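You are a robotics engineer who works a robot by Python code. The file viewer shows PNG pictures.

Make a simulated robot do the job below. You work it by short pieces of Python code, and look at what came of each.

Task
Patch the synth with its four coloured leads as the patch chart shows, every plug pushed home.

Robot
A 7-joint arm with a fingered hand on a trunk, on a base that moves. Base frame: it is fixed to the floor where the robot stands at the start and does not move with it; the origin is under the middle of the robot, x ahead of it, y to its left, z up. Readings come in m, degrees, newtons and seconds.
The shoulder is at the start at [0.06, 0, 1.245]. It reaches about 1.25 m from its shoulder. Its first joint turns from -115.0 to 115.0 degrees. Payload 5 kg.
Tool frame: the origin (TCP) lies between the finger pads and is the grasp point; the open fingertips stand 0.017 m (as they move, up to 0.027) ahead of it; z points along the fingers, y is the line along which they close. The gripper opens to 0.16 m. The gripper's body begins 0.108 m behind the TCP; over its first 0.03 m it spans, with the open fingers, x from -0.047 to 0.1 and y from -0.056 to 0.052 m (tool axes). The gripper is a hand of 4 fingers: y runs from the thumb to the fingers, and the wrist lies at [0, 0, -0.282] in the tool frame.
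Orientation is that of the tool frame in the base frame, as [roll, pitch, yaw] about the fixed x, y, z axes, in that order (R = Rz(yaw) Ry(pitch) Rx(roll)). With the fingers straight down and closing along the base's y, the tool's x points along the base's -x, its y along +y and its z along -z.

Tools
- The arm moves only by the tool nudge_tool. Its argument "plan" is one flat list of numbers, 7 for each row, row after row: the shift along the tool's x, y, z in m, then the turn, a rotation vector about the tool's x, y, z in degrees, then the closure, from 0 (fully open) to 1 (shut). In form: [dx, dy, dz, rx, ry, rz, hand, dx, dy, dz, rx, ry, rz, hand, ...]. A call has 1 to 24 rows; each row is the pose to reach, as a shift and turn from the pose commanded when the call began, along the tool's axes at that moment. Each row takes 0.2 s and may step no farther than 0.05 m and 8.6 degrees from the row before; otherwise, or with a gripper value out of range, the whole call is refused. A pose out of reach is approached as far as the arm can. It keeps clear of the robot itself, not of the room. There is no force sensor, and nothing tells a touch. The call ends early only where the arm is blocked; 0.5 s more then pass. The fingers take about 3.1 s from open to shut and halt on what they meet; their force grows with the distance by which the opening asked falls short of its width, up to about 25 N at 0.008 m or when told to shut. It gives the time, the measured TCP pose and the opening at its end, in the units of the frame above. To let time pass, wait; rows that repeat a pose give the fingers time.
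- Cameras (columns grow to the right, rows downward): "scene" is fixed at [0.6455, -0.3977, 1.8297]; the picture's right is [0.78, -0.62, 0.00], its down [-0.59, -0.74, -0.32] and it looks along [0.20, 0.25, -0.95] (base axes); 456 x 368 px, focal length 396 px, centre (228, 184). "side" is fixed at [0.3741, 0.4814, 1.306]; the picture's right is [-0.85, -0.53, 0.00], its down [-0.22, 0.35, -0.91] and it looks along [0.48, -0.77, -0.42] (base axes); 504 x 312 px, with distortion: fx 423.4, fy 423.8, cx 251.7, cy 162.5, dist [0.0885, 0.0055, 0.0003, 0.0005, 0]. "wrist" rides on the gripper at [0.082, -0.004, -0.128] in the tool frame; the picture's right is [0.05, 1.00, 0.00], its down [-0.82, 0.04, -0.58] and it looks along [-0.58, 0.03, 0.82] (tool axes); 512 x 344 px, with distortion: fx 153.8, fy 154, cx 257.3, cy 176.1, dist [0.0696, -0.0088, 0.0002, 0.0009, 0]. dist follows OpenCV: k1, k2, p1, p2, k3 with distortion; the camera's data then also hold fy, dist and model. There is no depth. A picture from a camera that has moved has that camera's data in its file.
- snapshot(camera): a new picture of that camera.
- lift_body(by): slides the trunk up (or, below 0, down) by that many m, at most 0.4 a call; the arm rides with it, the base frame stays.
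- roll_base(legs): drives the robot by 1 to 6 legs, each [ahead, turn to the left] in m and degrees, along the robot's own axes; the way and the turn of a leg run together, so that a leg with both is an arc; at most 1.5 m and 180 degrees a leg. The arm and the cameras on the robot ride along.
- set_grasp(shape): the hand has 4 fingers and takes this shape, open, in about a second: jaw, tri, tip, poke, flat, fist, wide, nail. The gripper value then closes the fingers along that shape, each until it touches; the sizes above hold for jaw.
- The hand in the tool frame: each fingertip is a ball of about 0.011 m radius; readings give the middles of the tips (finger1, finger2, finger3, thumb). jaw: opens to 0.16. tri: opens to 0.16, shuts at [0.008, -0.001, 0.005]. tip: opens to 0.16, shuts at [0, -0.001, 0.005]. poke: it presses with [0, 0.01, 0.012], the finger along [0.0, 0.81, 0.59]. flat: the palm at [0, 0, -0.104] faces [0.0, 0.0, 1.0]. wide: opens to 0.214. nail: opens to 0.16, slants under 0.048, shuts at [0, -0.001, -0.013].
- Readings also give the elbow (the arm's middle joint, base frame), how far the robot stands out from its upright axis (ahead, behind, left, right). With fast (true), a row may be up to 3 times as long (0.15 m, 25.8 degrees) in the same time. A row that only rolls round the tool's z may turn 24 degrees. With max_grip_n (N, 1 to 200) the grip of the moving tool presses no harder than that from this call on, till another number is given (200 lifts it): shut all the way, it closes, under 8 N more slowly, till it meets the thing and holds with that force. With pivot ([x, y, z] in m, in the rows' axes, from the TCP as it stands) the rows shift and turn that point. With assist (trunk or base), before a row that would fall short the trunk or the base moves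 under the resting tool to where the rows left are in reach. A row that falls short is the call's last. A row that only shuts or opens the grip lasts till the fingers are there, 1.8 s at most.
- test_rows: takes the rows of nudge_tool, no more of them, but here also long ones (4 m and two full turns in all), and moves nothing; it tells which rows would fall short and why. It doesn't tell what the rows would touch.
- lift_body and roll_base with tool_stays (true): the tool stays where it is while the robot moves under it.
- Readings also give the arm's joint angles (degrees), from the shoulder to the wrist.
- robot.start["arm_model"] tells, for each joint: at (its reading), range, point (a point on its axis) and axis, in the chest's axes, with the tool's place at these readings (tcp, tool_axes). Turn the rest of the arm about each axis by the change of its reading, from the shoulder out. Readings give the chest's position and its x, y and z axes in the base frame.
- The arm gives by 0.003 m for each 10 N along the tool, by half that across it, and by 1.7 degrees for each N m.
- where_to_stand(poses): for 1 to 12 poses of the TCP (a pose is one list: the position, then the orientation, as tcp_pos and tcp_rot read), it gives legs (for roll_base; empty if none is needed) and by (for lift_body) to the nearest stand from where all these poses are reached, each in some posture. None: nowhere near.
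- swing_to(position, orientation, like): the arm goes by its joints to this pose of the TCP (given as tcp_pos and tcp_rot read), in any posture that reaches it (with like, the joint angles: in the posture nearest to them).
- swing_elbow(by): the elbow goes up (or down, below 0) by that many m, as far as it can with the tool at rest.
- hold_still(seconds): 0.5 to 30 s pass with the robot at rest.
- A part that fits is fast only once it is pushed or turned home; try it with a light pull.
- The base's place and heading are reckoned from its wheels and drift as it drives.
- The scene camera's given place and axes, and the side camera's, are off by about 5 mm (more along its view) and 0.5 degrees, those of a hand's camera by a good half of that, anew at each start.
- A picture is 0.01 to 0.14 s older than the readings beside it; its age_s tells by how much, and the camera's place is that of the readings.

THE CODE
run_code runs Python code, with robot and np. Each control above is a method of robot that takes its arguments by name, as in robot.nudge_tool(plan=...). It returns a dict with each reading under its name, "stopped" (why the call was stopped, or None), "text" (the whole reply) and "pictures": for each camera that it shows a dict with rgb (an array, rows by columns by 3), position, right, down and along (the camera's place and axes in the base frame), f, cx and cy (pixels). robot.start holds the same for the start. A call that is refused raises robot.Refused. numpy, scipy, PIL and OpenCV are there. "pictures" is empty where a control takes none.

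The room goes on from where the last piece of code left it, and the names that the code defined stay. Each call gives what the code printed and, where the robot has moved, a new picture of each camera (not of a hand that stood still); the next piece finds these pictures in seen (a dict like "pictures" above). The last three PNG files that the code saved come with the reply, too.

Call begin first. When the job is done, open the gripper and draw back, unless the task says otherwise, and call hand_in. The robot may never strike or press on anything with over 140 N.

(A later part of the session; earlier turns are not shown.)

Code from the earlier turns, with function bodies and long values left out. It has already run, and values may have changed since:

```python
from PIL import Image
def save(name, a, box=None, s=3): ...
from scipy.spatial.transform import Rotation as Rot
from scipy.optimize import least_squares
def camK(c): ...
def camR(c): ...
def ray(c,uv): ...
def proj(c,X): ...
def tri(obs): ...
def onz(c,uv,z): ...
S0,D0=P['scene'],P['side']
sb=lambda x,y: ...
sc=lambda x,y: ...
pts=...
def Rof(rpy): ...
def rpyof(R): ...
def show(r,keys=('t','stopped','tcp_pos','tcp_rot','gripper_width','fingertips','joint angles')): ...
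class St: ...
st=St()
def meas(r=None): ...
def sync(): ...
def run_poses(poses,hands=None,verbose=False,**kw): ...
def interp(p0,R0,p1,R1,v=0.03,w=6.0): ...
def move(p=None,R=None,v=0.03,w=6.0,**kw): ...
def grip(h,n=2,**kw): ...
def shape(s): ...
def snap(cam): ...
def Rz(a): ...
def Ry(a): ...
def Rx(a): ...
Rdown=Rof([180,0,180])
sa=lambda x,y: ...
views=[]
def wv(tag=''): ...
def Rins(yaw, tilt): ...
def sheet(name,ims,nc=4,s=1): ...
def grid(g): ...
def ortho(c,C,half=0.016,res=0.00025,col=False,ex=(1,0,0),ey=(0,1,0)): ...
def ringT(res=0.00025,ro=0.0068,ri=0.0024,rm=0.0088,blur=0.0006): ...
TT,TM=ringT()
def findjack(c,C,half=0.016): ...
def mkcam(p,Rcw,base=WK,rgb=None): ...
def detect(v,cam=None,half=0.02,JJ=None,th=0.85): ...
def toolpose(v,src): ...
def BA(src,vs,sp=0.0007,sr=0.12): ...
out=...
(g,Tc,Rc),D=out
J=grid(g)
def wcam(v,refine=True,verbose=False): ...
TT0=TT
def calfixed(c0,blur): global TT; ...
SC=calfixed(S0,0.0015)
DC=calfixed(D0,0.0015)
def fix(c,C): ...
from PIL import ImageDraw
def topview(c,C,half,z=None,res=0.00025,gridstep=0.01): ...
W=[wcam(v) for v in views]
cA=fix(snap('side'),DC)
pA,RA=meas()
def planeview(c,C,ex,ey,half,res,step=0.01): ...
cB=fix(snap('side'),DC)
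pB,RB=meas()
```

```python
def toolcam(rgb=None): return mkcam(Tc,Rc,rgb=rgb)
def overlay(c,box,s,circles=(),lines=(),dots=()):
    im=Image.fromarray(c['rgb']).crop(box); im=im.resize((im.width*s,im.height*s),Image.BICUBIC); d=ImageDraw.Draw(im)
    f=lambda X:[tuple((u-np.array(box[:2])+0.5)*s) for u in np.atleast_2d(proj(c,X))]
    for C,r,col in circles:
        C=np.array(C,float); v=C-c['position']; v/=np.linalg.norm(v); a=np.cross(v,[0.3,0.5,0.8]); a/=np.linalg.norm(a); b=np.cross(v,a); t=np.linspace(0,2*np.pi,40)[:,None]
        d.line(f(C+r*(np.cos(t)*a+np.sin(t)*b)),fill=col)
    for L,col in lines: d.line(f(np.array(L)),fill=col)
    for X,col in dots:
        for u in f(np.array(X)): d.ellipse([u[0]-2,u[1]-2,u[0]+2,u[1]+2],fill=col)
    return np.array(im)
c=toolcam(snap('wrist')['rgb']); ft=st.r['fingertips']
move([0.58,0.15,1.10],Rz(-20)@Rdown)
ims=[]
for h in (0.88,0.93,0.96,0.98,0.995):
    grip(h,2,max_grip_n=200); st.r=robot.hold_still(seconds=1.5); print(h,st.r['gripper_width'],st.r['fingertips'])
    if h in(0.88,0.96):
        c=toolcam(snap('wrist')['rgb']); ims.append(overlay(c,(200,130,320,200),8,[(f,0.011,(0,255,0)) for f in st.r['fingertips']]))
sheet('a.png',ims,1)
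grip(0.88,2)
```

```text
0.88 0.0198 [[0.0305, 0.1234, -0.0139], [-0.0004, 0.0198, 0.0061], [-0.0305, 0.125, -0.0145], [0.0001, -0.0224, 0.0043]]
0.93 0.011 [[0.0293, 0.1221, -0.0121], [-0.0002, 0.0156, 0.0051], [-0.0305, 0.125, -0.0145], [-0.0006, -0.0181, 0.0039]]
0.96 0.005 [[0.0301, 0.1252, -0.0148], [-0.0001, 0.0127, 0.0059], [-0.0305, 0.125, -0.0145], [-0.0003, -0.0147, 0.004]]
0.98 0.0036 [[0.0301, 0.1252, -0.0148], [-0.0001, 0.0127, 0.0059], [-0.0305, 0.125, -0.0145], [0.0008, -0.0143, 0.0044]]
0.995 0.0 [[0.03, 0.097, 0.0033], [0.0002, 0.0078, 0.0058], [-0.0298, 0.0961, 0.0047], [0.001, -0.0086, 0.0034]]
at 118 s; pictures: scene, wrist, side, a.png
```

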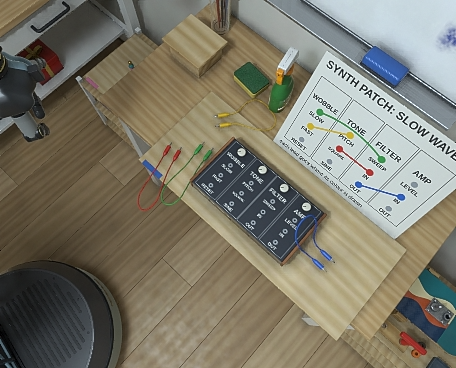

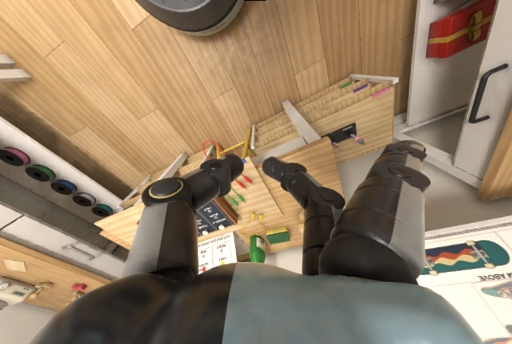

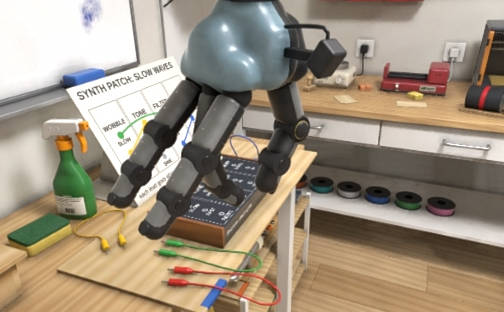

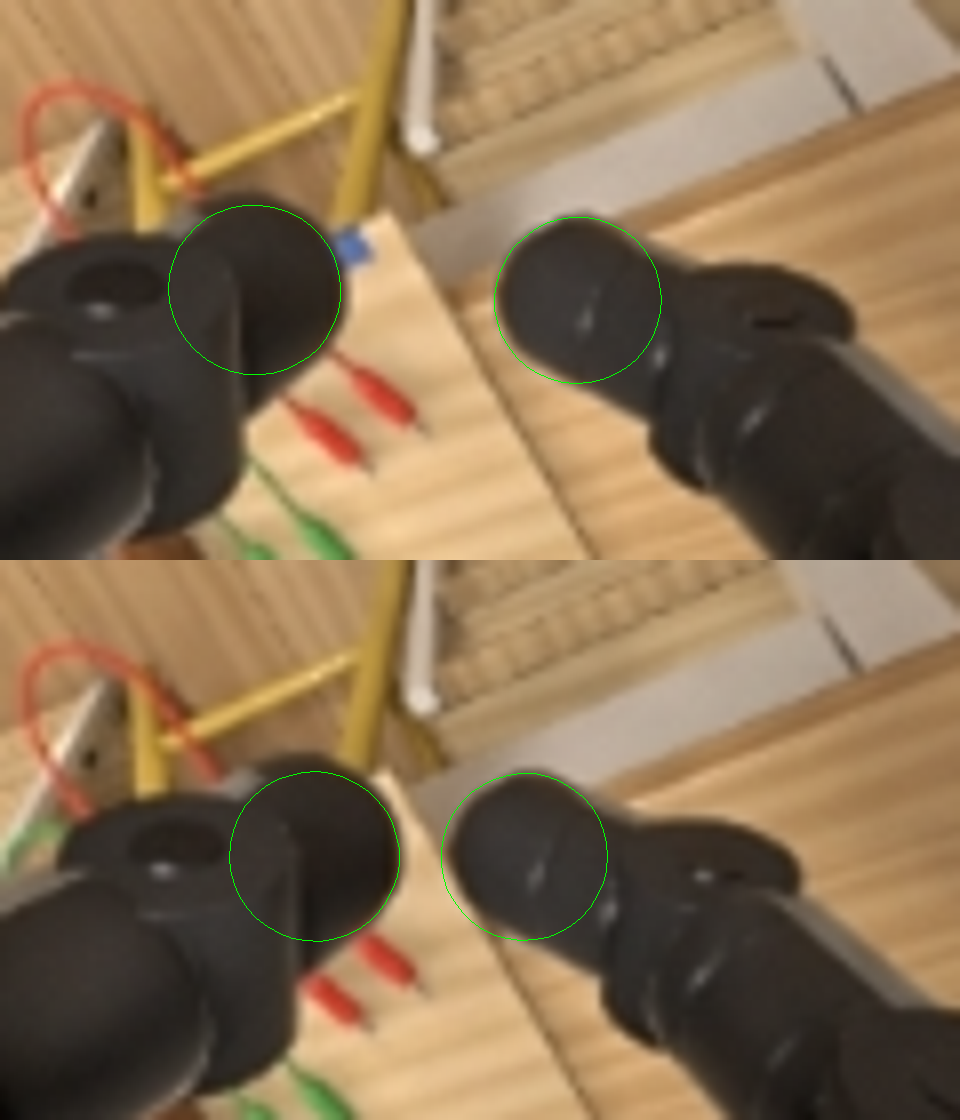

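```python
from scipy.spatial import ConvexHull
PL=dict(ap=0.0055,L=0.024,Lc=0.010,rc=0.0028,Lp=0.012,rp=0.00175)
def frame_of(d,up=(0,0,1),roll=0):
    d=np.array(d,float); d/=np.linalg.norm(d); a=np.cross(up,d)
    if np.linalg.norm(a)<1e-3: a=np.cross((1,0,0),d)
    a/=np.linalg.norm(a); b=np.cross(d,a); c,s=np.cos(roll),np.sin(roll); return d,c*a+s*b,-s*a+c*b
def plug_pts(S,d,up=(0,0,1),roll=0,PL_=None):
    """S: shoulder centre, d: direction to the pin"""
    q=PL_ or PL; d,a,b=frame_of(d,up,roll); t=(np.arange(8)+0.5)*np.pi/4; ring=(np.cos(t)[:,None]*a+np.sin(t)[:,None]*b)/np.cos(np.pi/8)
    body=np.r_[S+ring*q['ap'],S-d*q['L']+ring*q['ap'],S-d*(q['L']+q['Lc'])+ring*q['rc']]
    pin=np.r_[S+ring*q['rp']*0.95,S+d*q['Lp']+ring*q['rp']*0.95]
    cab=np.r_[S-d*(q['L']+q['Lc'])+ring*0.0015,S-d*(q['L']+q['Lc']+0.008)+ring*0.0015]
    return body,pin,cab
def hull2(c,X):
    u=proj(c,X); return u[ConvexHull(u).vertices]
def sdist(poly,Pp):
    a=poly; b=np.roll(poly,-1,0); e=b-a; w=Pp[:,None,:]-a[None]
    t=np.clip((w*e).sum(2)/((e*e).sum(1)+1e-12),0,1); dist=np.linalg.norm(w-t[...,None]*e,axis=2).min(1)
    inside=((e[None,:,0]*w[...,1]-e[None,:,1]*w[...,0])>=0).all(1)
    return np.where(inside,-dist,dist)
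def cmask(rgb,col):
    a=rgb.astype(np.float32); R,G,B=a[...,0],a[...,1],a[...,2]; s=R+G+B+40
    if col=='r': m=((R-G)-0.7*np.maximum(G-B,0))/s; lo,hi=0.03,0.33
    if col=='g': m=((G-R)+0.35*(G-B))/s; lo,hi=0.02,0.30
    if col=='b': m=(B-R)/s; lo,hi=0.0,0.32
    if col=='y': m=((G-B)-1.0*np.maximum(R-G,0))/s; lo,hi=0.06,0.20
    return np.clip((m-lo)/(hi-lo),0,1)
def azel(az,el): az,el=np.radians([az,el]); return np.array([np.cos(az)*np.cos(el),np.sin(az)*np.cos(el),np.sin(el)])
def prep(c,S,d,col,margin=3.0,up=(0,0,1),occ=()):
    body,pin,cab=plug_pts(S,d,up); h=hull2(c,body); H,Wd=c['rgb'].shape[:2]
    x0,y0=np.maximum(np.floor(h.min(0)-margin-1),0).astype(int); x1,y1=np.minimum(np.ceil(h.max(0)+margin+1),[Wd-1,H-1]).astype(int)
    U,V=np.meshgrid(np.arange(x0,x1+1),np.arange(y0,y1+1)); Pp=np.c_[U.ravel(),V.ravel()].astype(float); k=sdist(h,Pp)<margin
    for C,r in occ:
        C=np.array(C,float); v=C-c['position']; v/=np.linalg.norm(v); a=np.cross(v,[0.3,0.5,0.8]); a/=np.linalg.norm(a); b=np.cross(v,a); t=np.linspace(0,2*np.pi,20)[:-1,None]
        k&=sdist(hull2(c,C+r*(np.cos(t)*a+np.sin(t)*b)),Pp)>0.5
    Pp=Pp[k]; m=cmask(c['rgb'],col)[Pp[:,1].astype(int),Pp[:,0].astype(int)]; return Pp,m
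def predm(c,Pp,S,d,dil=0,up=(0,0,1),roll=0,PL_=None,bl=0.45):
    body,pin,cab=plug_pts(S,d,up,roll,PL_); sd=np.minimum(sdist(hull2(c,body),Pp),sdist(hull2(c,cab),Pp))
    return 1/(1+np.exp(np.clip((sd-dil)/bl,-30,30)))
def plug_lines(c,S,d,up=(0,0,1),col=(0,255,255)):
    out=[]
    for X in plug_pts(S,d,up)[:2]:
        v=ConvexHull(proj(c,X)).vertices; out.append((X[np.r_[v,v[0]]],col))
    return out
def plug_ov(c,S,d,half=30,s=8,up=(0,0,1),extra=(),dots=(),circles=()):
    u=proj(c,S-0.011*np.array(d)); box=(int(u[0]-half),int(u[1]-half),int(u[0]-half)+2*half,int(u[1]-half)+2*half)
    return overlay(c,box,s,lines=plug_lines(c,S,d,up)+list(extra),dots=dots,circles=circles)
def fitplug(cams,S,az,el,col,zprior=None,elprior=None,dims=False,iters=2,verbose=True):
    x=np.r_[S,az,el,0.0]; keys=['ap','L','Lc','rc']
    if dims: x=np.r_[x,[PL[k] for k in keys]]
    for it in range(iters):
        data=[prep(c,x[:3],azel(*x[3:5]),col,4.0 if it==0 else 2.5) for c in cams]
        def f(x):
            q=dict(PL); 
            if dims: q.update(zip(keys,x[6:]))
            r=[(predm(c,Pp,x[:3],azel(*x[3:5]),x[5],PL_=q)-m) for c,(Pp,m) in zip(cams,data)]
            r.append([x[5]/0.5])
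            if zprior is not None: r.append([(x[2]-zprior[0])/zprior[1]*0.3])
            if elprior is not None: r.append([(x[4]-elprior[0])/elprior[1]*0.3])
            return np.concatenate(r)
        sc_=np.r_[[0.001]*3,2,2,0.3,[0.001]*(len(x)-6)]
        s=least_squares(lambda y:f(x+y*sc_),np.zeros(len(x)),diff_step=None,loss='soft_l1',f_scale=0.3,method='trf',jac='3-point',max_nfev=30); x=x+s.x*sc_
    if verbose: print(col,'S',x[:3],'az,el,dil',x[3:6],x[6:],'rms',np.sqrt((s.fun**2).mean()).round(3))
    return x
S0c=fix(S0,SC); D0c=fix(D0,DC)
cams=[W[0],W[1],W[2],W[3],W[15],D0c,S0c]
xr1=fitplug(cams,np.array([0.799,0.063,0.8157]),24,0,'r',dims=True)
xr2=fitplug(cams,np.array([0.812,0.034,0.8157]),24,0,'r',dims=True)
xg1=fitplug([W[0],W[2],W[3],W[10],W[15],D0c,S0c],np.array([0.872,0.009,0.8157]),15,0,'g',dims=True)
sheet('a.png',[plug_ov(c,xr1[:3],azel(*xr1[3:5]),25,7) for c in cams],4)
```

```text
r S [0.7989 0.0635 0.8151] az,el,dil [24.6818  0.2489 -0.2625] [0.0059 0.0243 0.0098 0.0024] rms 0.091
r S [0.8122 0.0346 0.8151] az,el,dil [25.0108  0.2818 -0.2593] [0.0058 0.0246 0.0095 0.0025] rms 0.083
g S [0.8707 0.0092 0.8153] az,el,dil [16.9713  0.9114 -0.4536] [0.0056 0.0234 0.0096 0.0027] rms 0.076
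at 118 s; pictures: a.png
```

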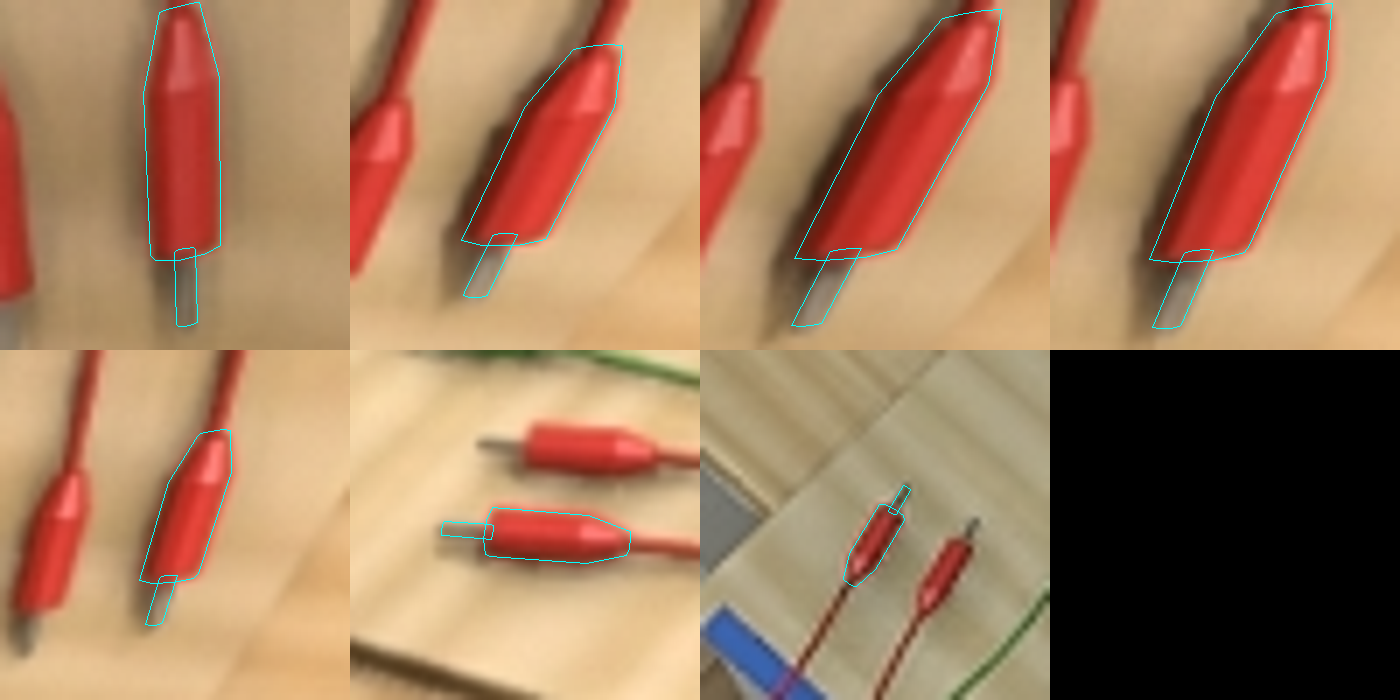

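```python
PL.update(ap=0.00555,L=0.024,Lc=0.010,rc=0.0025)
ZB=0.8095
def chain(ps,rs,n=4):
    out=[]
    for i in range(len(ps)-1):
        for t in np.linspace(0,1,n+1): out.append((np.array(ps[i])*(1-t)+np.array(ps[i+1])*t,rs[i]*(1-t)+rs[i+1]*t))
    return out
def handmodel(w=0.02,creep=0.0):
    e=(w-0.02)/2*1000; parts={}
    parts['thumbtip']=[(np.array([0,-22.3-e,4.]),12.3)]; parts['fingtip']=[(np.array([0,20.3+e,6.]),10.3)]
    parts['thumb']=chain([(0,-36-e,-12),(0,-58-e*0.8,-45),(0,-42,-98)],[13,16,16])
    parts['fing']=chain([(0,37+e,-8),(0,52+e*0.8,-42),(0,40,-100)],[11.5,13,13])
    for nm,x in(('idle1',30),('idle3',-30)):
        A=np.array([(x,124,-14),(x,109,-30),(x,83,-57),(x,40,-100)],float); B=np.array([(x,95,4),(x,88,-17),(x,72,-50),(x,40,-100)],float)
        parts[nm]=chain(list(A*(1-creep)+B*creep),[10.3,11.5,13,13])
    parts['body']=[(np.array([x,y,z],float),20) for x in(-30,0,30) for y in(-37,0,37) for z in(-122,-150)]+[(np.array([-55.,0,z]),12) for z in(-135,-160)]
    parts['cam']=[(np.array([90.,0,-138]),18),(np.array([65.,0,-140]),6)]
    parts['wrist']=[(np.array([0.,0,z]),42) for z in(-190,-220,-250)]+[(np.array([0.,0,-282]),60)]
    return {k:(np.array([p for p,r in v])/1000,np.array([r for p,r in v])/1000) for k,v in parts.items()}
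A9=np.radians(g[3]); EU=np.array([np.cos(A9),np.sin(A9),0]); EV=np.array([-np.sin(A9),np.cos(A9),0]); O9=np.array([g[0],g[1],0])
def uv9(X): X=np.array(X,float); return np.stack([(X-O9)@EU,(X-O9)@EV,X[...,2]],-1)
def xy9(u,v,z): return O9+u*EU+v*EV+np.array([0,0,z])
for k,uv,z in [('bNL',sb(93,350),ZB),('bNR',(340,338),ZB),('bFR',(407,251),ZB),('bFL',sb(458,8),ZB),('bench front',sb(160,275),0.803),('bench front2',sb(0,140),0.803),('box1',(200,68),0.87),('box2',(226,42),0.87),('box3',(163,38),0.87),('sponge',(254,95),0.83),('sponge2',(270,80),0.83),('sponge3',(234,73),0.83),('bottle',(278,102),0.83),('s1',sb(570,238),0.856),('s2',sb(352,450),0.856),('s3',sb(1030,622),0.856),('s4',sb(810,875),0.856)]:
    X=onz(SC,uv,z); print(k,X,uv9(X))
for a,b in[(sa(285,53),sc(265,197)),(sb(767,252),sc(553,665)),(sa(625,995),sc(882,412)),(sa(50,160),sc(342,340))]: print(uv9(tri([(SC,a),(DC,b)])[0]))
grip(0.85,2)
S=xr1[:3].copy(); d=azel(24.7,0); left=azel(114.7,0); pin=S-0.014*d
Rg=Rz(24.7)@Rdown
move([0.72,0.08,0.98],Rg); move(pin+left*0.0083+[0,0,0.035]); st.r=robot.hold_still(seconds=0.5); show(st.r)
c=wcam(wv('hover r1'),verbose=True)
x=fitplug([c],S,24.7,0,'r',zprior=(0.8151,0.0002),elprior=(0,0.3))
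print('in tool',c['tool'][1].T@(x[:3]-0.014*d-c['tool'][0]))
save('a.png',plug_ov(c,x[:3],azel(*x[3:5]),60,7),None,1)
```

```text
bNL [0.7074 0.0854 0.8095] [-0.1493  0.2117  0.8095]
bNR [ 0.8279 -0.6046  0.8095] [-0.1381 -0.4887  0.8095]
bFR [ 1.1097 -0.5594  0.8095] [ 0.1472 -0.488   0.8095]
bFL [1.0015 0.1324 0.8095] [0.1485 0.2121 0.8095]
bench front [0.7638 0.103  0.803 ] [-0.0908  0.2202  0.803 ]
bench front2 [0.7398 0.2319 0.803 ] [-0.0944  0.3514  0.803 ]
box1 [1.0018 0.1808 0.87  ] [0.1564 0.26   0.87  ]
box2 [1.1154 0.2047 0.87  ] [0.2724 0.2658 0.87  ]
box3 [0.9788 0.331  0.87  ] [0.1571 0.4119 0.87  ]
sponge [1.0841 0.0341 0.83  ] [0.2148 0.1021 0.83  ]
sponge2 [1.1533 0.0437 0.83  ] [0.2846 0.1008 0.83  ]
sponge3 [1.0851 0.1283 0.83  ] [0.2305 0.1951 0.83  ]
bottle [ 1.1237 -0.0268  0.83  ] [0.2444 0.0359 0.83  ]
s1 [ 0.9455 -0.0434  0.856 ] [0.0657 0.0473 0.856 ]
s2 [ 0.7793 -0.0679  0.856 ] [-0.1023  0.0491  0.856 ]
s3 [ 0.995  -0.3574  0.856 ] [ 0.0655 -0.2706  0.856 ]
s4 [ 0.8235 -0.3842  0.856 ] [-0.108  -0.2702  0.856 ]
[ 0.3012 -0.0268  1.0648]
[ 0.1528 -0.0263  0.8071]
[ 0.1523 -0.4455  0.8087]
[0.2101 0.0319 1.0165]
{'t': 122.9, 'stopped': None, 'tcp_pos': [0.783, 0.0639, 0.8498], 'tcp_rot': [-179.9, 0.0, -155.4], 'gripper_width': 0.0232, 'fingertips': [[0.0305, 0.1221, -0.0129], [-0.0001, 0.0221, 0.0071], [-0.03, 0.1253, -0.0149], [-0.0005, -0.025, 0.0042]], 'joint angles': [14.5, 59.7, 28.8, 91.1, -40.6, 40.0, -80.3]}
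refine n 3 d [-0.407   0.0764  0.354 ] [-0.0224  0.0147  0.0223] e [0.06 0.07 0.09]
r S [0.7987 0.0635 0.8151] az,el,dil [24.8233 -0.0442  0.0335] [] rms 0.052
in tool [ 0.0004 -0.0067  0.0356]
at 123 s; pictures: scene, wrist, side, a.png
```

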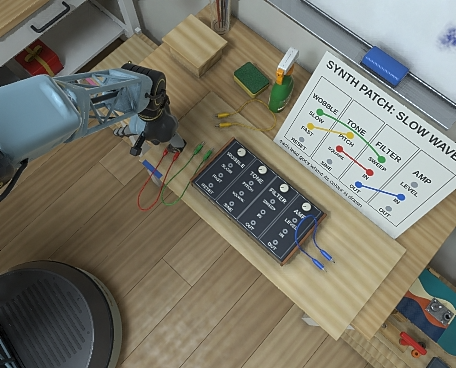

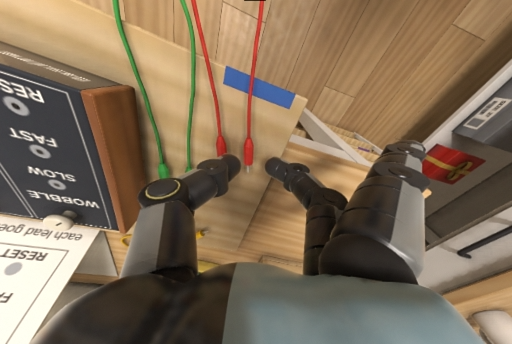

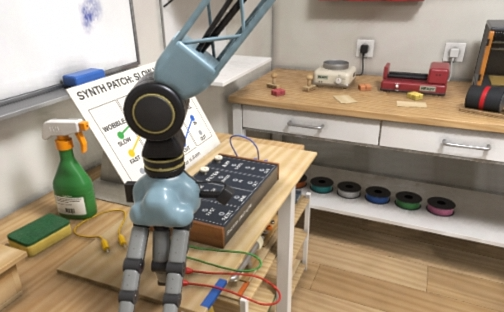

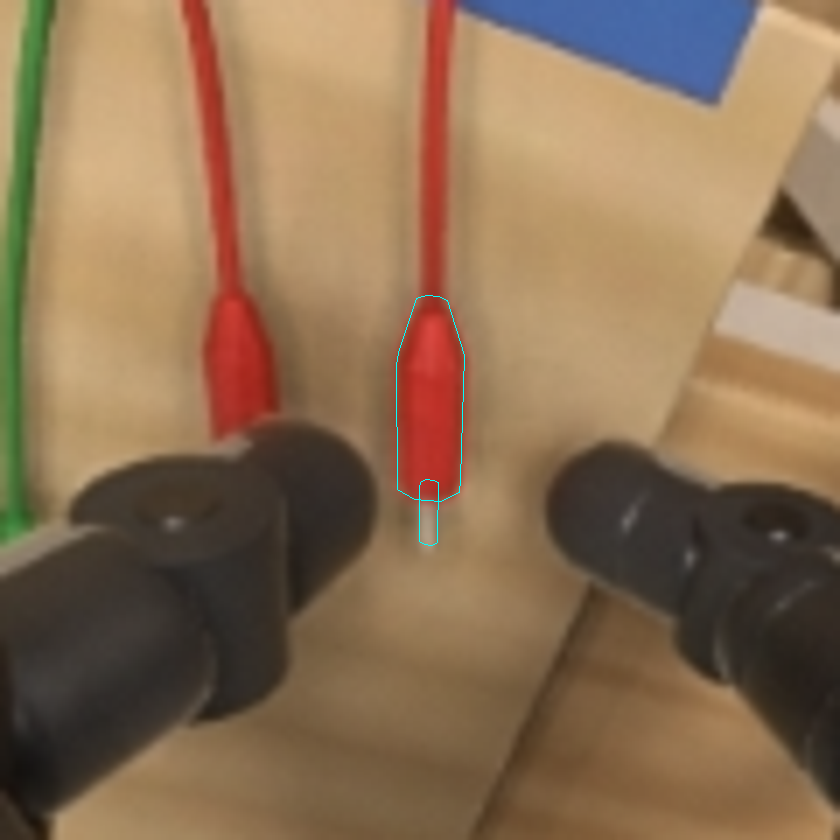

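```python
def rel(d,v=0.005,**kw): return move(st.p+np.array(d,float),None,v=v,**kw)
def relt(d,v=0.005,**kw): return move(st.p+st.R@np.array(d,float),None,v=v,**kw)
relt([0,0.002,0]); rel([0,0,-0.0243],0.004); show(st.r)
c1=wcam(wv())
relt([0,-0.012,0],0.003); relt([0,0.003,0],0.003); c2=wcam(wv())
grip(0.96,3); st.r=robot.hold_still(seconds=1.0); show(st.r); c3=wcam(wv())
sheet('a.png',[np.array(Image.fromarray(c['rgb']).crop((200,110,310,210)).resize((660,600),Image.BICUBIC)) for c in (c1,c2,c3)],3)
```

```text
{'t': 125.2, 'stopped': None, 'tcp_pos': [0.7813, 0.0664, 0.8268], 'tcp_rot': [-179.9, 0.0, -155.5], 'gripper_width': 0.0234, 'fingertips': [[0.0305, 0.1221, -0.0129], [-0.0005, 0.0233, 0.0058], [-0.03, 0.1253, -0.0149], [-0.0005, -0.025, 0.0042]], 'joint angles': [13.6, 61.5, 27.7, 90.6, -41.3, 38.5, -79.6]}
{'t': 129.5, 'stopped': None, 'tcp_pos': [0.786, 0.0558, 0.8292], 'tcp_rot': [-179.7, 0.1, -155.4], 'gripper_width': 0.0078, 'fingertips': [[0.03, 0.1144, -0.0067], [-0.0002, 0.0105, 0.0061], [-0.0301, 0.1153, -0.0074], [-0.0003, -0.016, 0.0032]], 'joint angles': [14.3, 61.6, 27.7, 90.1, -41.3, 38.7, -80.5]}
at 130 s; pictures: scene, wrist, side, a.png
```

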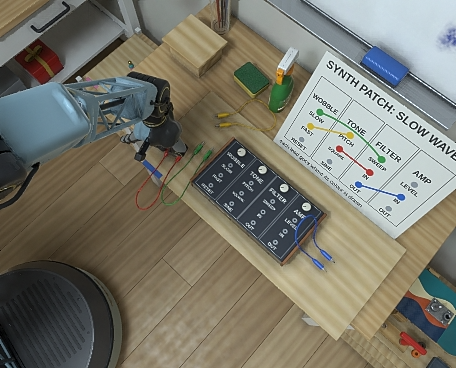

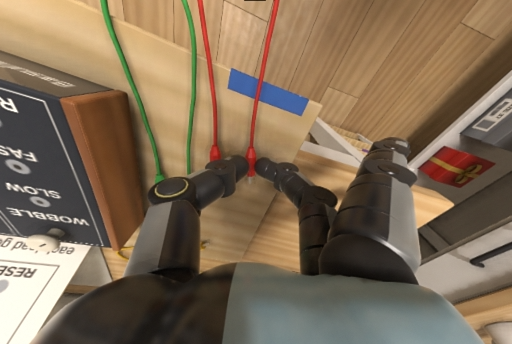

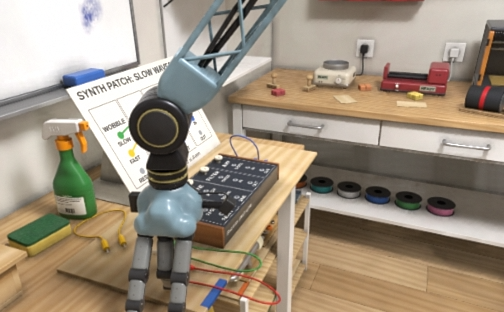

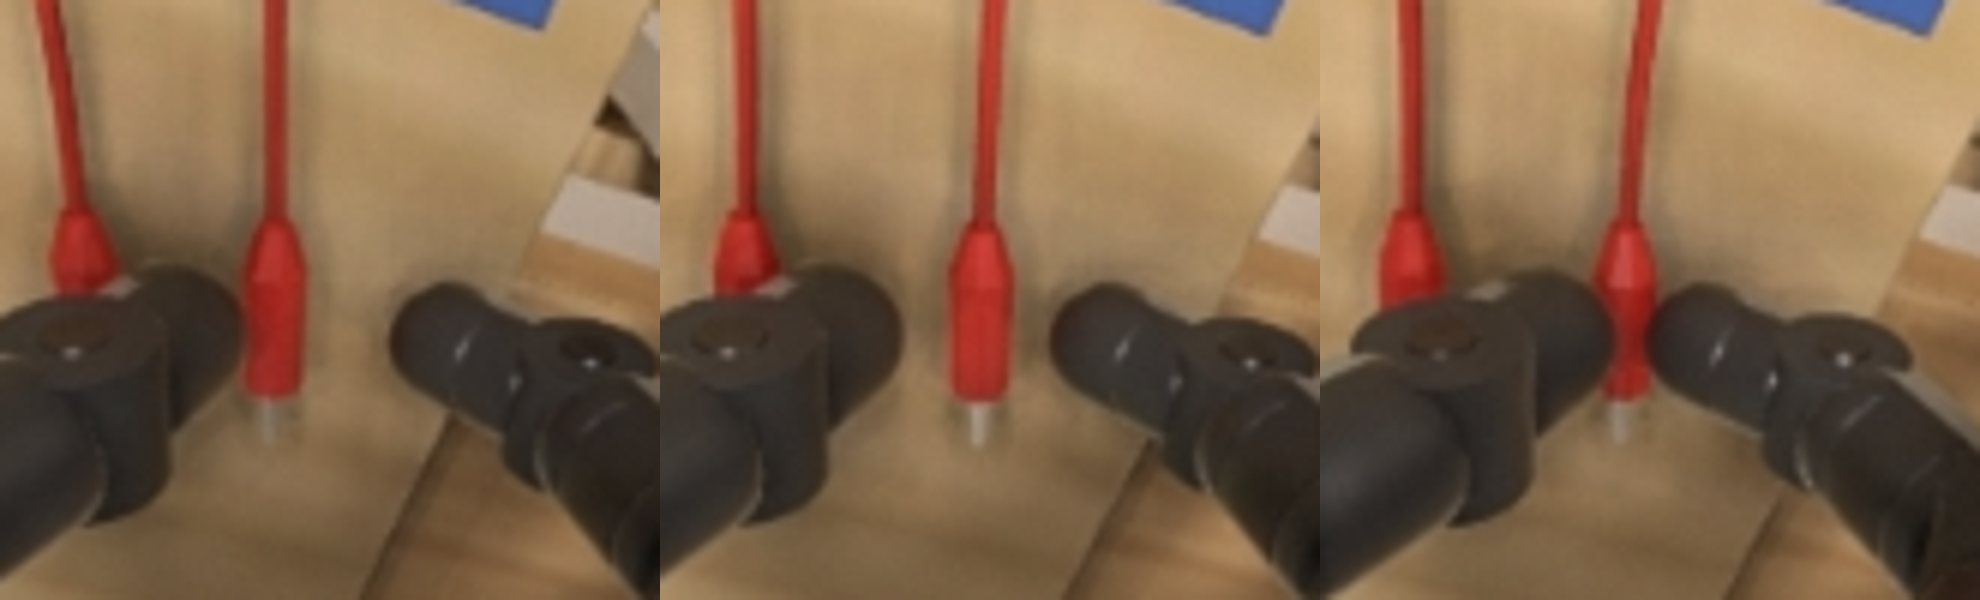

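```python
def wcrop(c,box=(200,110,310,210),s=6): return np.array(Image.fromarray(c['rgb']).crop(box).resize(((box[2]-box[0])*s,(box[3]-box[1])*s),Image.BICUBIC))
rel([0,0,0.008],0.004); show(st.r); c1=wcam(wv())
rel([0,0,0.025],0.008); st.r=robot.hold_still(seconds=1.0); show(st.r); c2=wcam(wv())
sheet('a.png',[wcrop(c) for c in (c1,c2)],2)
save('b.png',snap('side')['rgb'],(110,220,300,312),6)
```

```text
{'t': 130.8, 'stopped': None, 'tcp_pos': [0.7851, 0.0594, 0.8348], 'tcp_rot': [-179.8, 0.2, -155.4], 'gripper_width': 0.0071, 'fingertips': [[0.0302, 0.1174, -0.0098], [0.0006, 0.0123, 0.0063], [-0.0296, 0.1173, -0.0096], [-0.0006, -0.015, 0.0025]], 'joint angles': [14.4, 61.1, 28.1, 90.4, -40.9, 39.1, -80.7]}
{'t': 133.4, 'stopped': None, 'tcp_pos': [0.785, 0.0584, 0.8589], 'tcp_rot': [-179.8, 0.1, -155.4], 'gripper_width': 0.0078, 'fingertips': [[0.0301, 0.1244, -0.0154], [-0.0002, 0.0138, 0.007], [-0.0294, 0.1245, -0.0156], [0.0003, -0.0167, 0.0032]], 'joint angles': [15.0, 59.1, 29.0, 91.1, -40.0, 40.5, -81.2]}
at 133 s; pictures: scene, wrist, side, a.png, b.png
```

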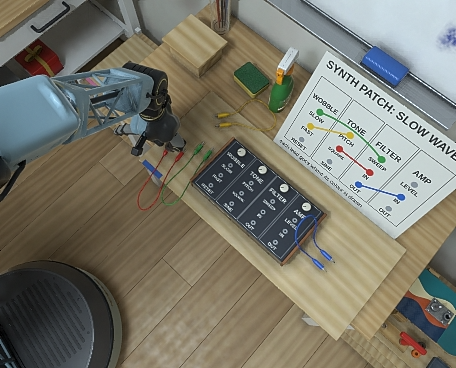

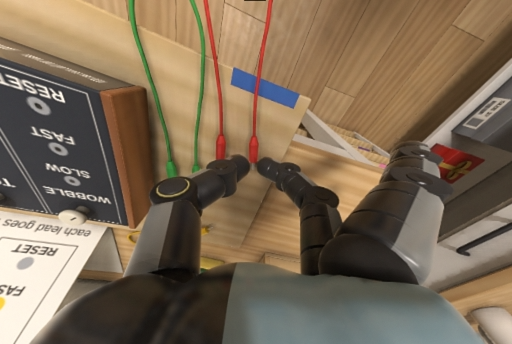

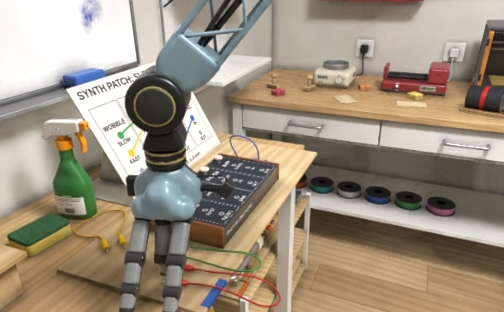

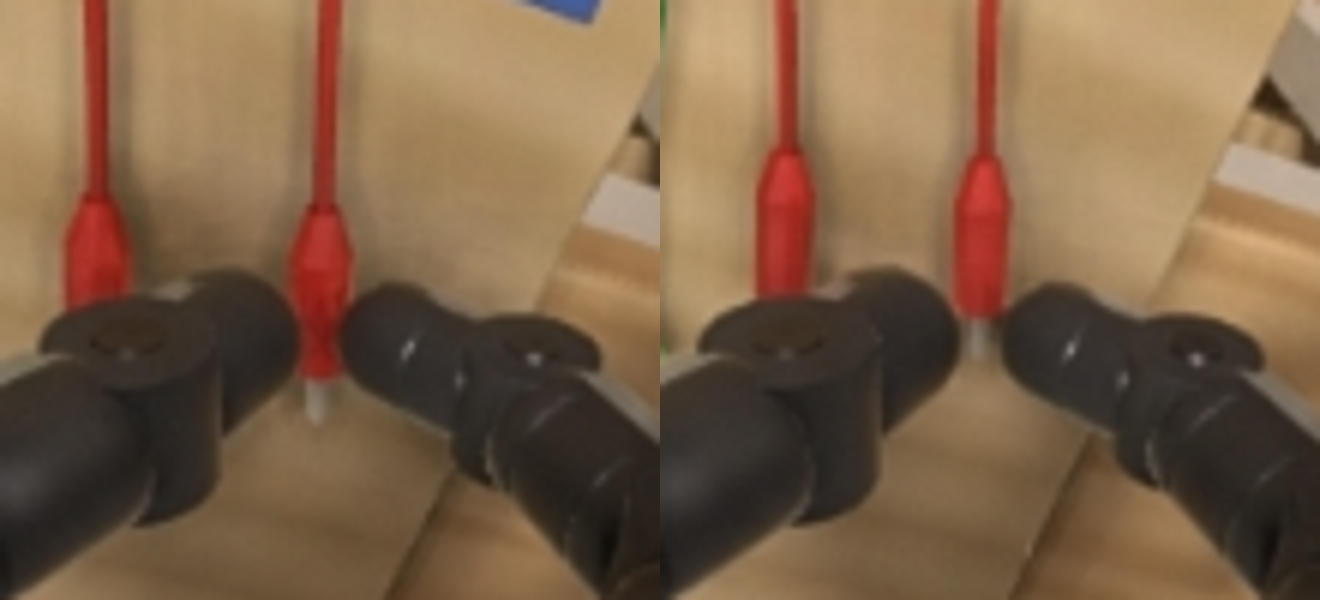

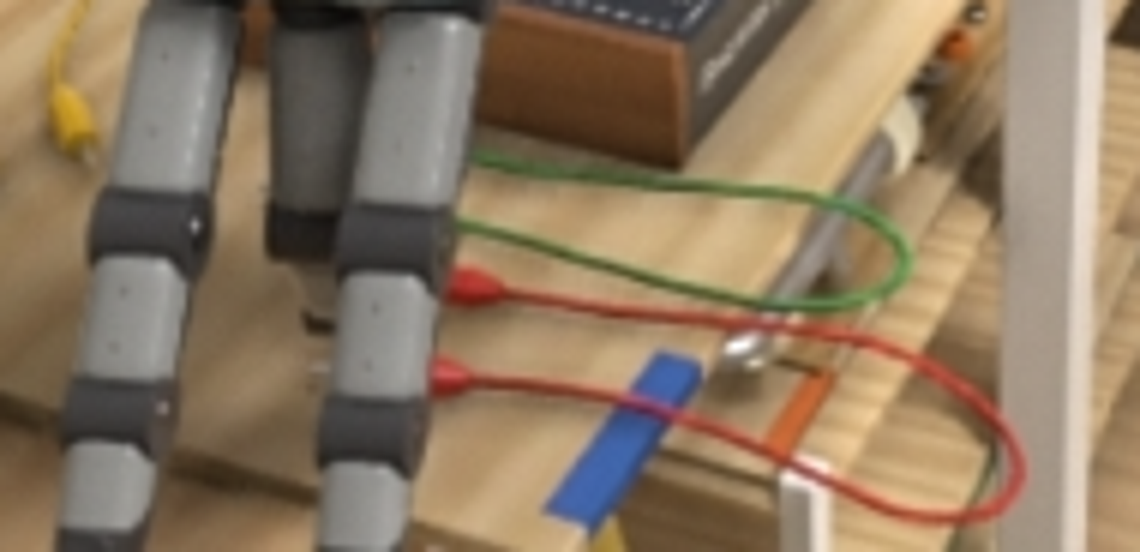

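```python
grip(0.9,2)
move(st.p+[0,0,0.08]); move([0.62,0.15,1.10],Rz(-30)@Rdown)
pc=DC['position']+np.array(DC['along'])*0.2
move(pc+[0.02,-0.03,0.0],Rz(-58)@Ry(20)@Rdown); st.r=robot.hold_still(seconds=0.5); show(st.r)
print(st.R[:,0]@DC['along'])
ims=[]
cA=fix(snap('side'),DC); pA,RA=meas(); ims.append(planeview(cA,pA,RA[:,1],RA[:,2],0.06,0.00015))
shape('nail'); grip(0.9,3); st.r=robot.hold_still(seconds=0.5); show(st.r)
cA=fix(snap('side'),DC); pA,RA=meas(); ims.append(planeview(cA,pA,RA[:,1],RA[:,2],0.06,0.00015))
sheet('a.png',ims,2)
```

```text
{'t': 140.6, 'stopped': None, 'tcp_pos': [0.4862, 0.2996, 1.2232], 'tcp_rot': [-179.9, -20.0, 121.7], 'gripper_width': 0.0173, 'fingertips': [[0.0301, 0.1244, -0.0154], [0.0004, 0.0178, 0.0064], [-0.0294, 0.1245, -0.0156], [-0.0002, -0.0217, 0.0048]], 'joint angles': [8.0, 12.1, 36.7, 116.7, 15.4, 55.9, -12.6]}
-0.9968472459119004
{'t': 146.0, 'stopped': None, 'tcp_pos': [0.4862, 0.2996, 1.2232], 'tcp_rot': [-179.9, -19.9, 121.8], 'gripper_width': 0.0163, 'fingertips': [[0.03, 0.1256, -0.0146], [0.0005, 0.0186, -0.0121], [-0.0296, 0.1236, -0.0123], [-0.0006, -0.0211, -0.0138]], 'joint angles': [8.0, 12.1, 36.7, 116.7, 15.4, 55.9, -12.6]}
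at 146 s; pictures: scene, wrist, side, a.png
```

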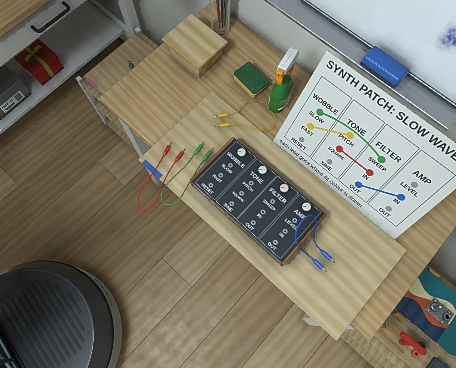

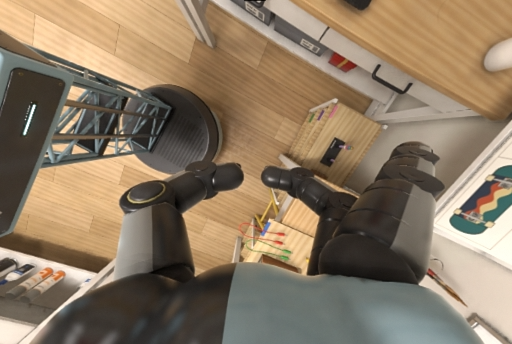

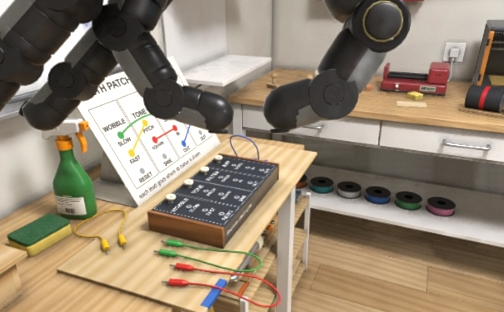

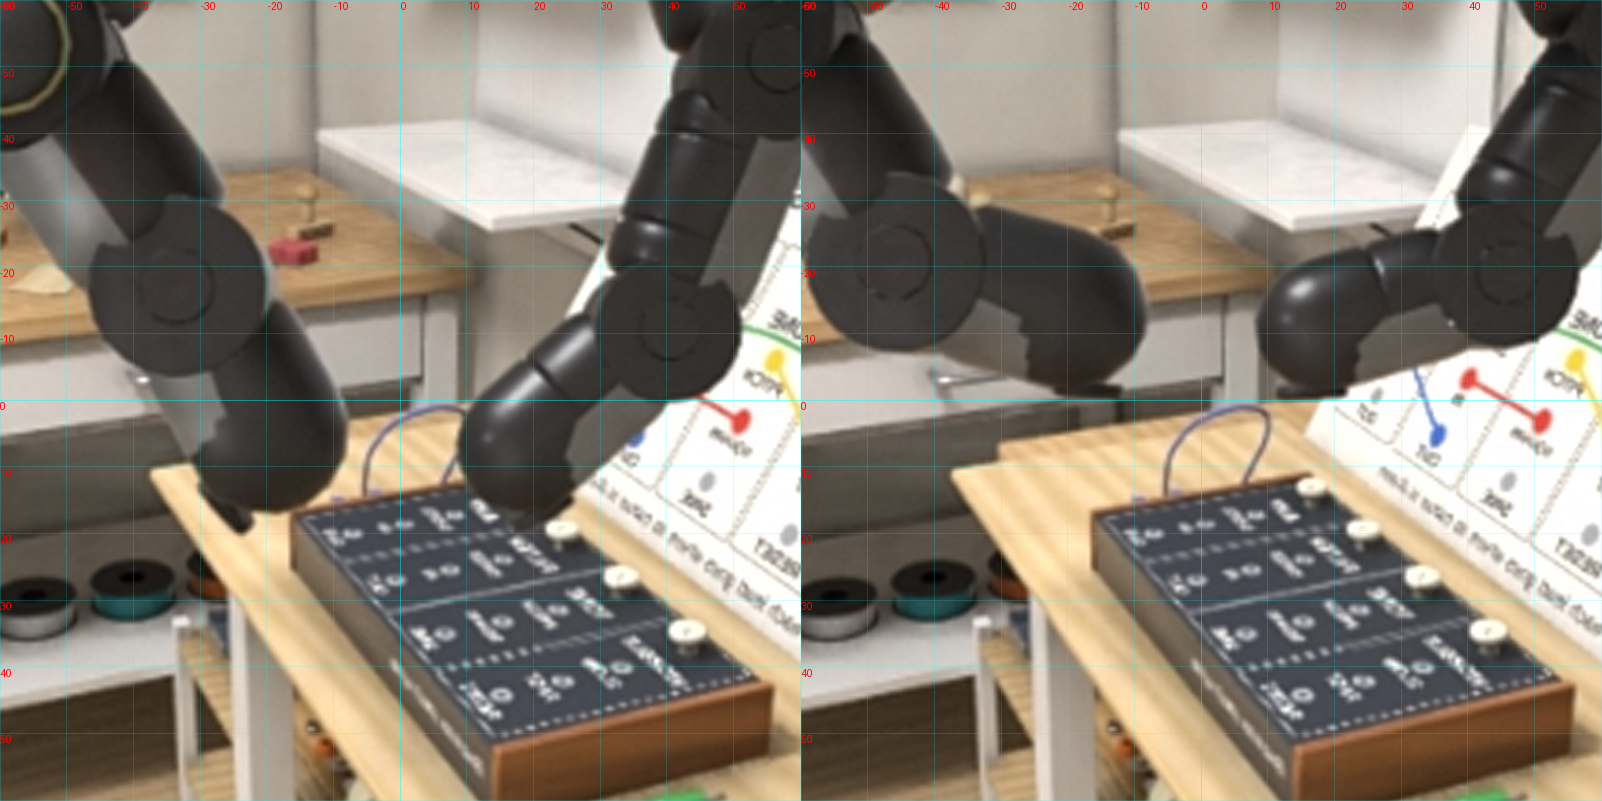

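```python
shape('tip'); grip(0.86,2)
move([0.62,0.15,1.08],Rz(-20)@Rdown)
def fixed():
    return fix(snap('scene'),SC),fix(snap('side'),DC)
cs,cd=fixed()
xr1=fitplug([cs,cd],xr1[:3],24,0,'r',zprior=(0.8151,0.0005),elprior=(0,1))
xr2=fitplug([cs,cd],xr2[:3]+[0.002,-0.005,0],22,0,'r',zprior=(0.8151,0.0005),elprior=(0,1))
print(uv9(xr1[:3]),uv9(xr2[:3]))
S=xr1[:3].copy(); az=xr1[3]; d=azel(az,0); pin=S-0.014*d
Rg=Rz(az)@Rdown
move([0.72,0.08,0.98],Rg); move(pin+azel(az+90,0)*0.004+[0,0,0.035]); st.r=robot.hold_still(seconds=0.5); show(st.r)
c=wcam(wv('hover r1'),verbose=True)
x=fitplug([c],S,az,0,'r',zprior=(0.8151,0.0002),elprior=(0,0.3))
print('in tool',c['tool'][1].T@(x[:3]-0.014*d-c['tool'][0]))
save('a.png',plug_ov(c,x[:3],azel(*x[3:5]),60,7),None,1)
```

```text
r S [0.7982 0.0637 0.8151] az,el,dil [25.3943  0.2663 -0.2893] [] rms 0.091
r S [0.8162 0.025  0.8153] az,el,dil [17.6234  0.0007 -0.3533] [] rms 0.082
[-0.063   0.1761  0.8151] [-0.0513  0.1351  0.8153]
{'t': 156.7, 'stopped': None, 'tcp_pos': [0.7838, 0.0607, 0.8502], 'tcp_rot': [179.8, -0.1, -154.8], 'gripper_width': 0.0231, 'fingertips': [[0.03, 0.1256, -0.0146], [-0.0002, 0.0224, 0.0069], [-0.03, 0.1251, -0.0157], [-0.0002, -0.0259, 0.0038]], 'joint angles': [14.3, 59.6, 28.1, 90.9, -39.2, 39.9, -82.2]}
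refine n 3 d [-0.6829 -0.1543 -0.027 ] [ 0.0009  0.0041 -0.019 ] e [0.04 0.02 0.06]
r S [0.7983 0.0635 0.8151] az,el,dil [25.0161 -0.0407 -0.0129] [] rms 0.049
in tool [-0.0011 -0.0037  0.0348]
at 157 s; pictures: scene, wrist, side, a.png
```

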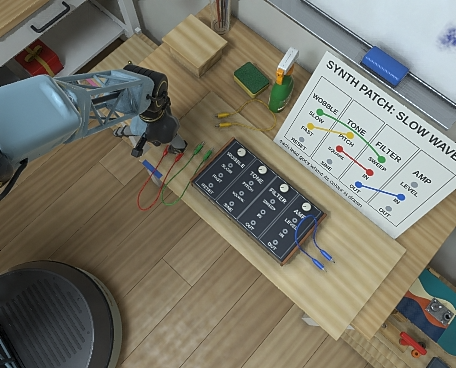

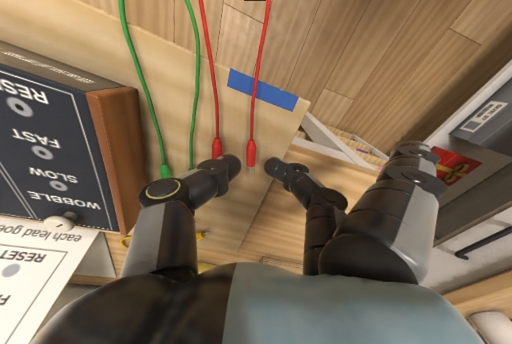

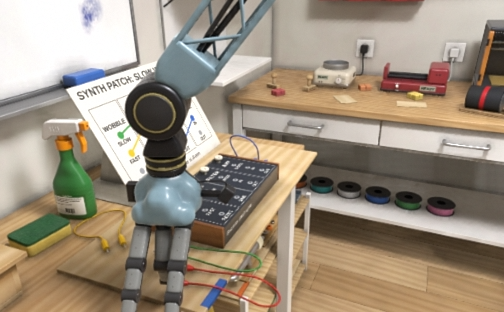

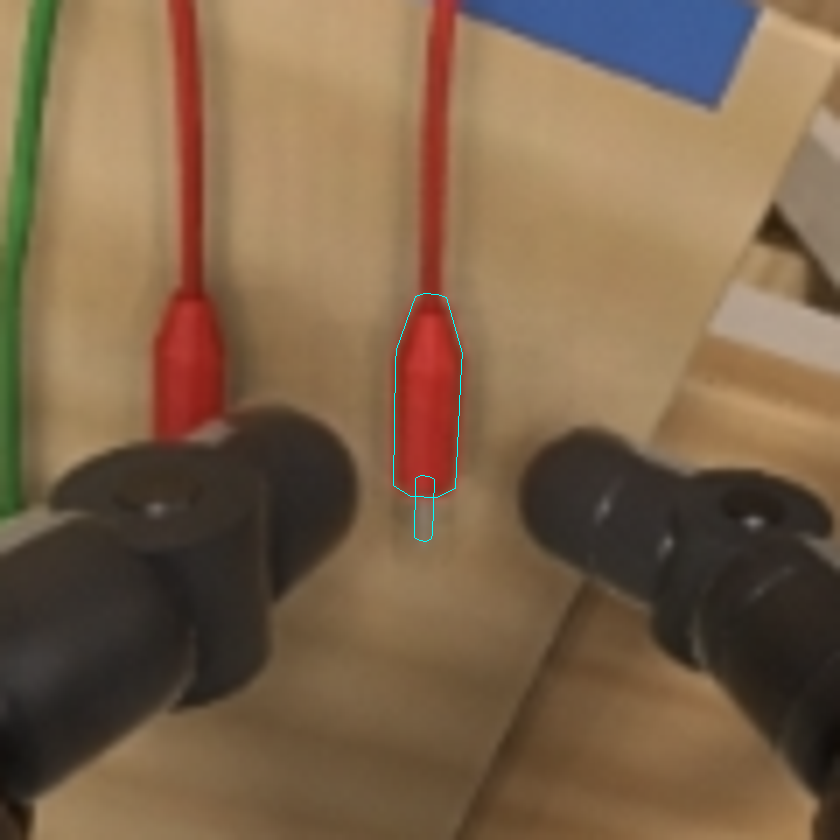

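```python
relt([-0.0011,-0.003,0]); rel([0,0,-0.0207],0.004); show(st.r)
grip(1.0,2,max_grip_n=5); show(st.r); c1=wcam(wv())
rel([0,0,0.001])
move(None,Rz(5)@Rdown,w=4); show(st.r); c2=wcam(wv())
sheet('a.png',[wcrop(c) for c in (c1,c2)],2)
```

```text
{'t': 158.7, 'stopped': None, 'tcp_pos': [0.7853, 0.0593, 0.8301], 'tcp_rot': [179.8, -0.1, -154.8], 'gripper_width': 0.0231, 'fingertips': [[0.03, 0.1256, -0.0146], [-0.0002, 0.0224, 0.0069], [-0.03, 0.1251, -0.0157], [-0.0002, -0.0259, 0.0038]], 'joint angles': [13.9, 61.4, 27.3, 89.9, -39.7, 39.0, -82.2]}
{'t': 160.7, 'stopped': None, 'tcp_pos': [0.7867, 0.0587, 0.8314], 'tcp_rot': [179.8, -0.1, -154.8], 'gripper_width': 0.0011, 'fingertips': [[0.0295, 0.1069, -0.0015], [0.0005, 0.0089, 0.0048], [-0.0304, 0.1066, -0.001], [0.0001, -0.0119, 0.0049]], 'joint angles': [13.9, 61.2, 27.3, 89.9, -39.7, 39.1, -82.2]}
{'t': 162.8, 'stopped': None, 'tcp_pos': [0.7864, 0.0589, 0.8319], 'tcp_rot': [180.0, 0.1, -174.9], 'gripper_width': 0.0006, 'fingertips': [[0.03, 0.1001, 0.0018], [-0.0001, 0.0082, 0.0047], [-0.0298, 0.1003, 0.0023], [0.0, -0.0113, 0.0028]], 'joint angles': [11.5, 60.2, 23.6, 90.2, -35.0, 37.2, -65.2]}
at 163 s; pictures: scene, wrist, side, a.png
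```

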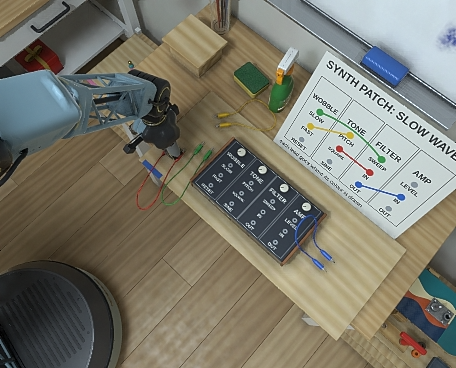

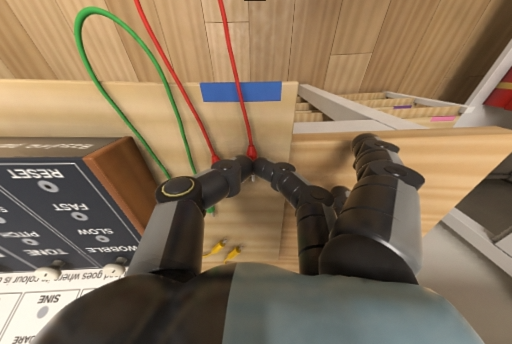

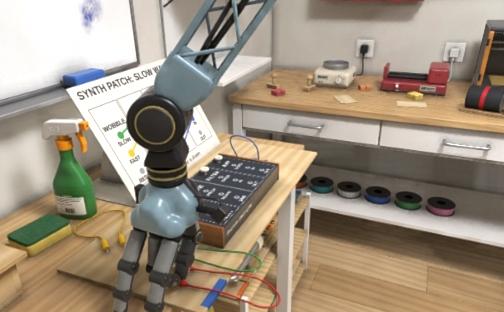

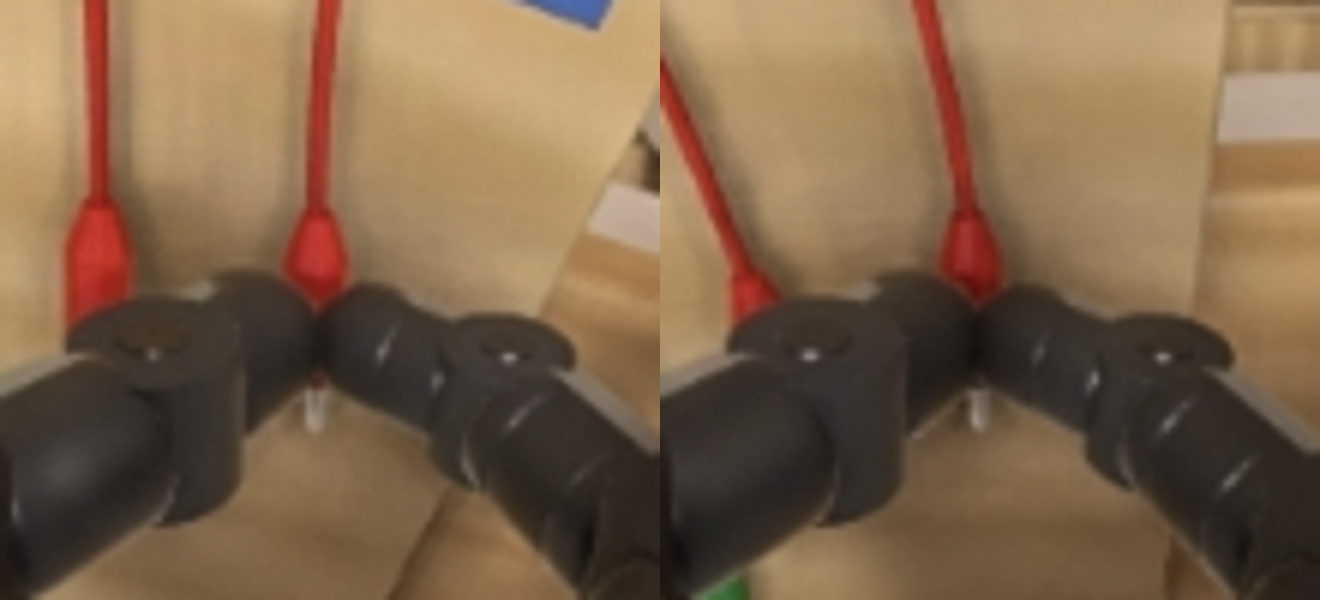

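```python
move(st.p-0.006*EU,Rz(-30)@Rdown,w=4); show(st.r); c1=wcam(wv())
grip(0.87,3); c2=wcam(wv())
rel([0,0,0.03],0.008); st.r=robot.hold_still(seconds=1.0); c3=wcam(wv(),verbose=True)
p,R=c3['tool']; x=fitplug([c3],np.r_[(p-0.014*R[:,0])[:2],0.8151],-26,0,'r',zprior=(0.8151,0.0002),elprior=(0,0.3),iters=3); print(uv9(x[:3]))
sheet('a.png',[wcrop(c) for c in (c1,c2)]+[plug_ov(c3,x[:3],azel(*x[3:5]),50,6)[:600,:600].repeat(1,0)[:,np.linspace(0,599,660).astype(int)]],3)
```

```text
{'t': 165.1, 'stopped': None, 'tcp_pos': [0.7793, 0.0583, 0.8315], 'tcp_rot': [179.9, 0.4, 150.2], 'gripper_width': 0.0005, 'fingertips': [[0.03, 0.1001, 0.0018], [-0.0001, 0.0082, 0.0047], [-0.0298, 0.1003, 0.0023], [0.0, -0.0113, 0.0028]], 'joint angles': [6.3, 58.0, 15.6, 91.5, -24.3, 33.5, -37.4]}
refine n 2 d [0.1267 0.1775 0.1653] [-0.0314  0.002   0.0129] e [0.05 0.04]
r S [0.7952 0.0581 0.8151] az,el,dil [-14.6252  -0.0194   0.0181] [] rms 0.12
[-0.0669  0.171   0.8151]
at 171 s; pictures: scene, wrist, side, a.png
```

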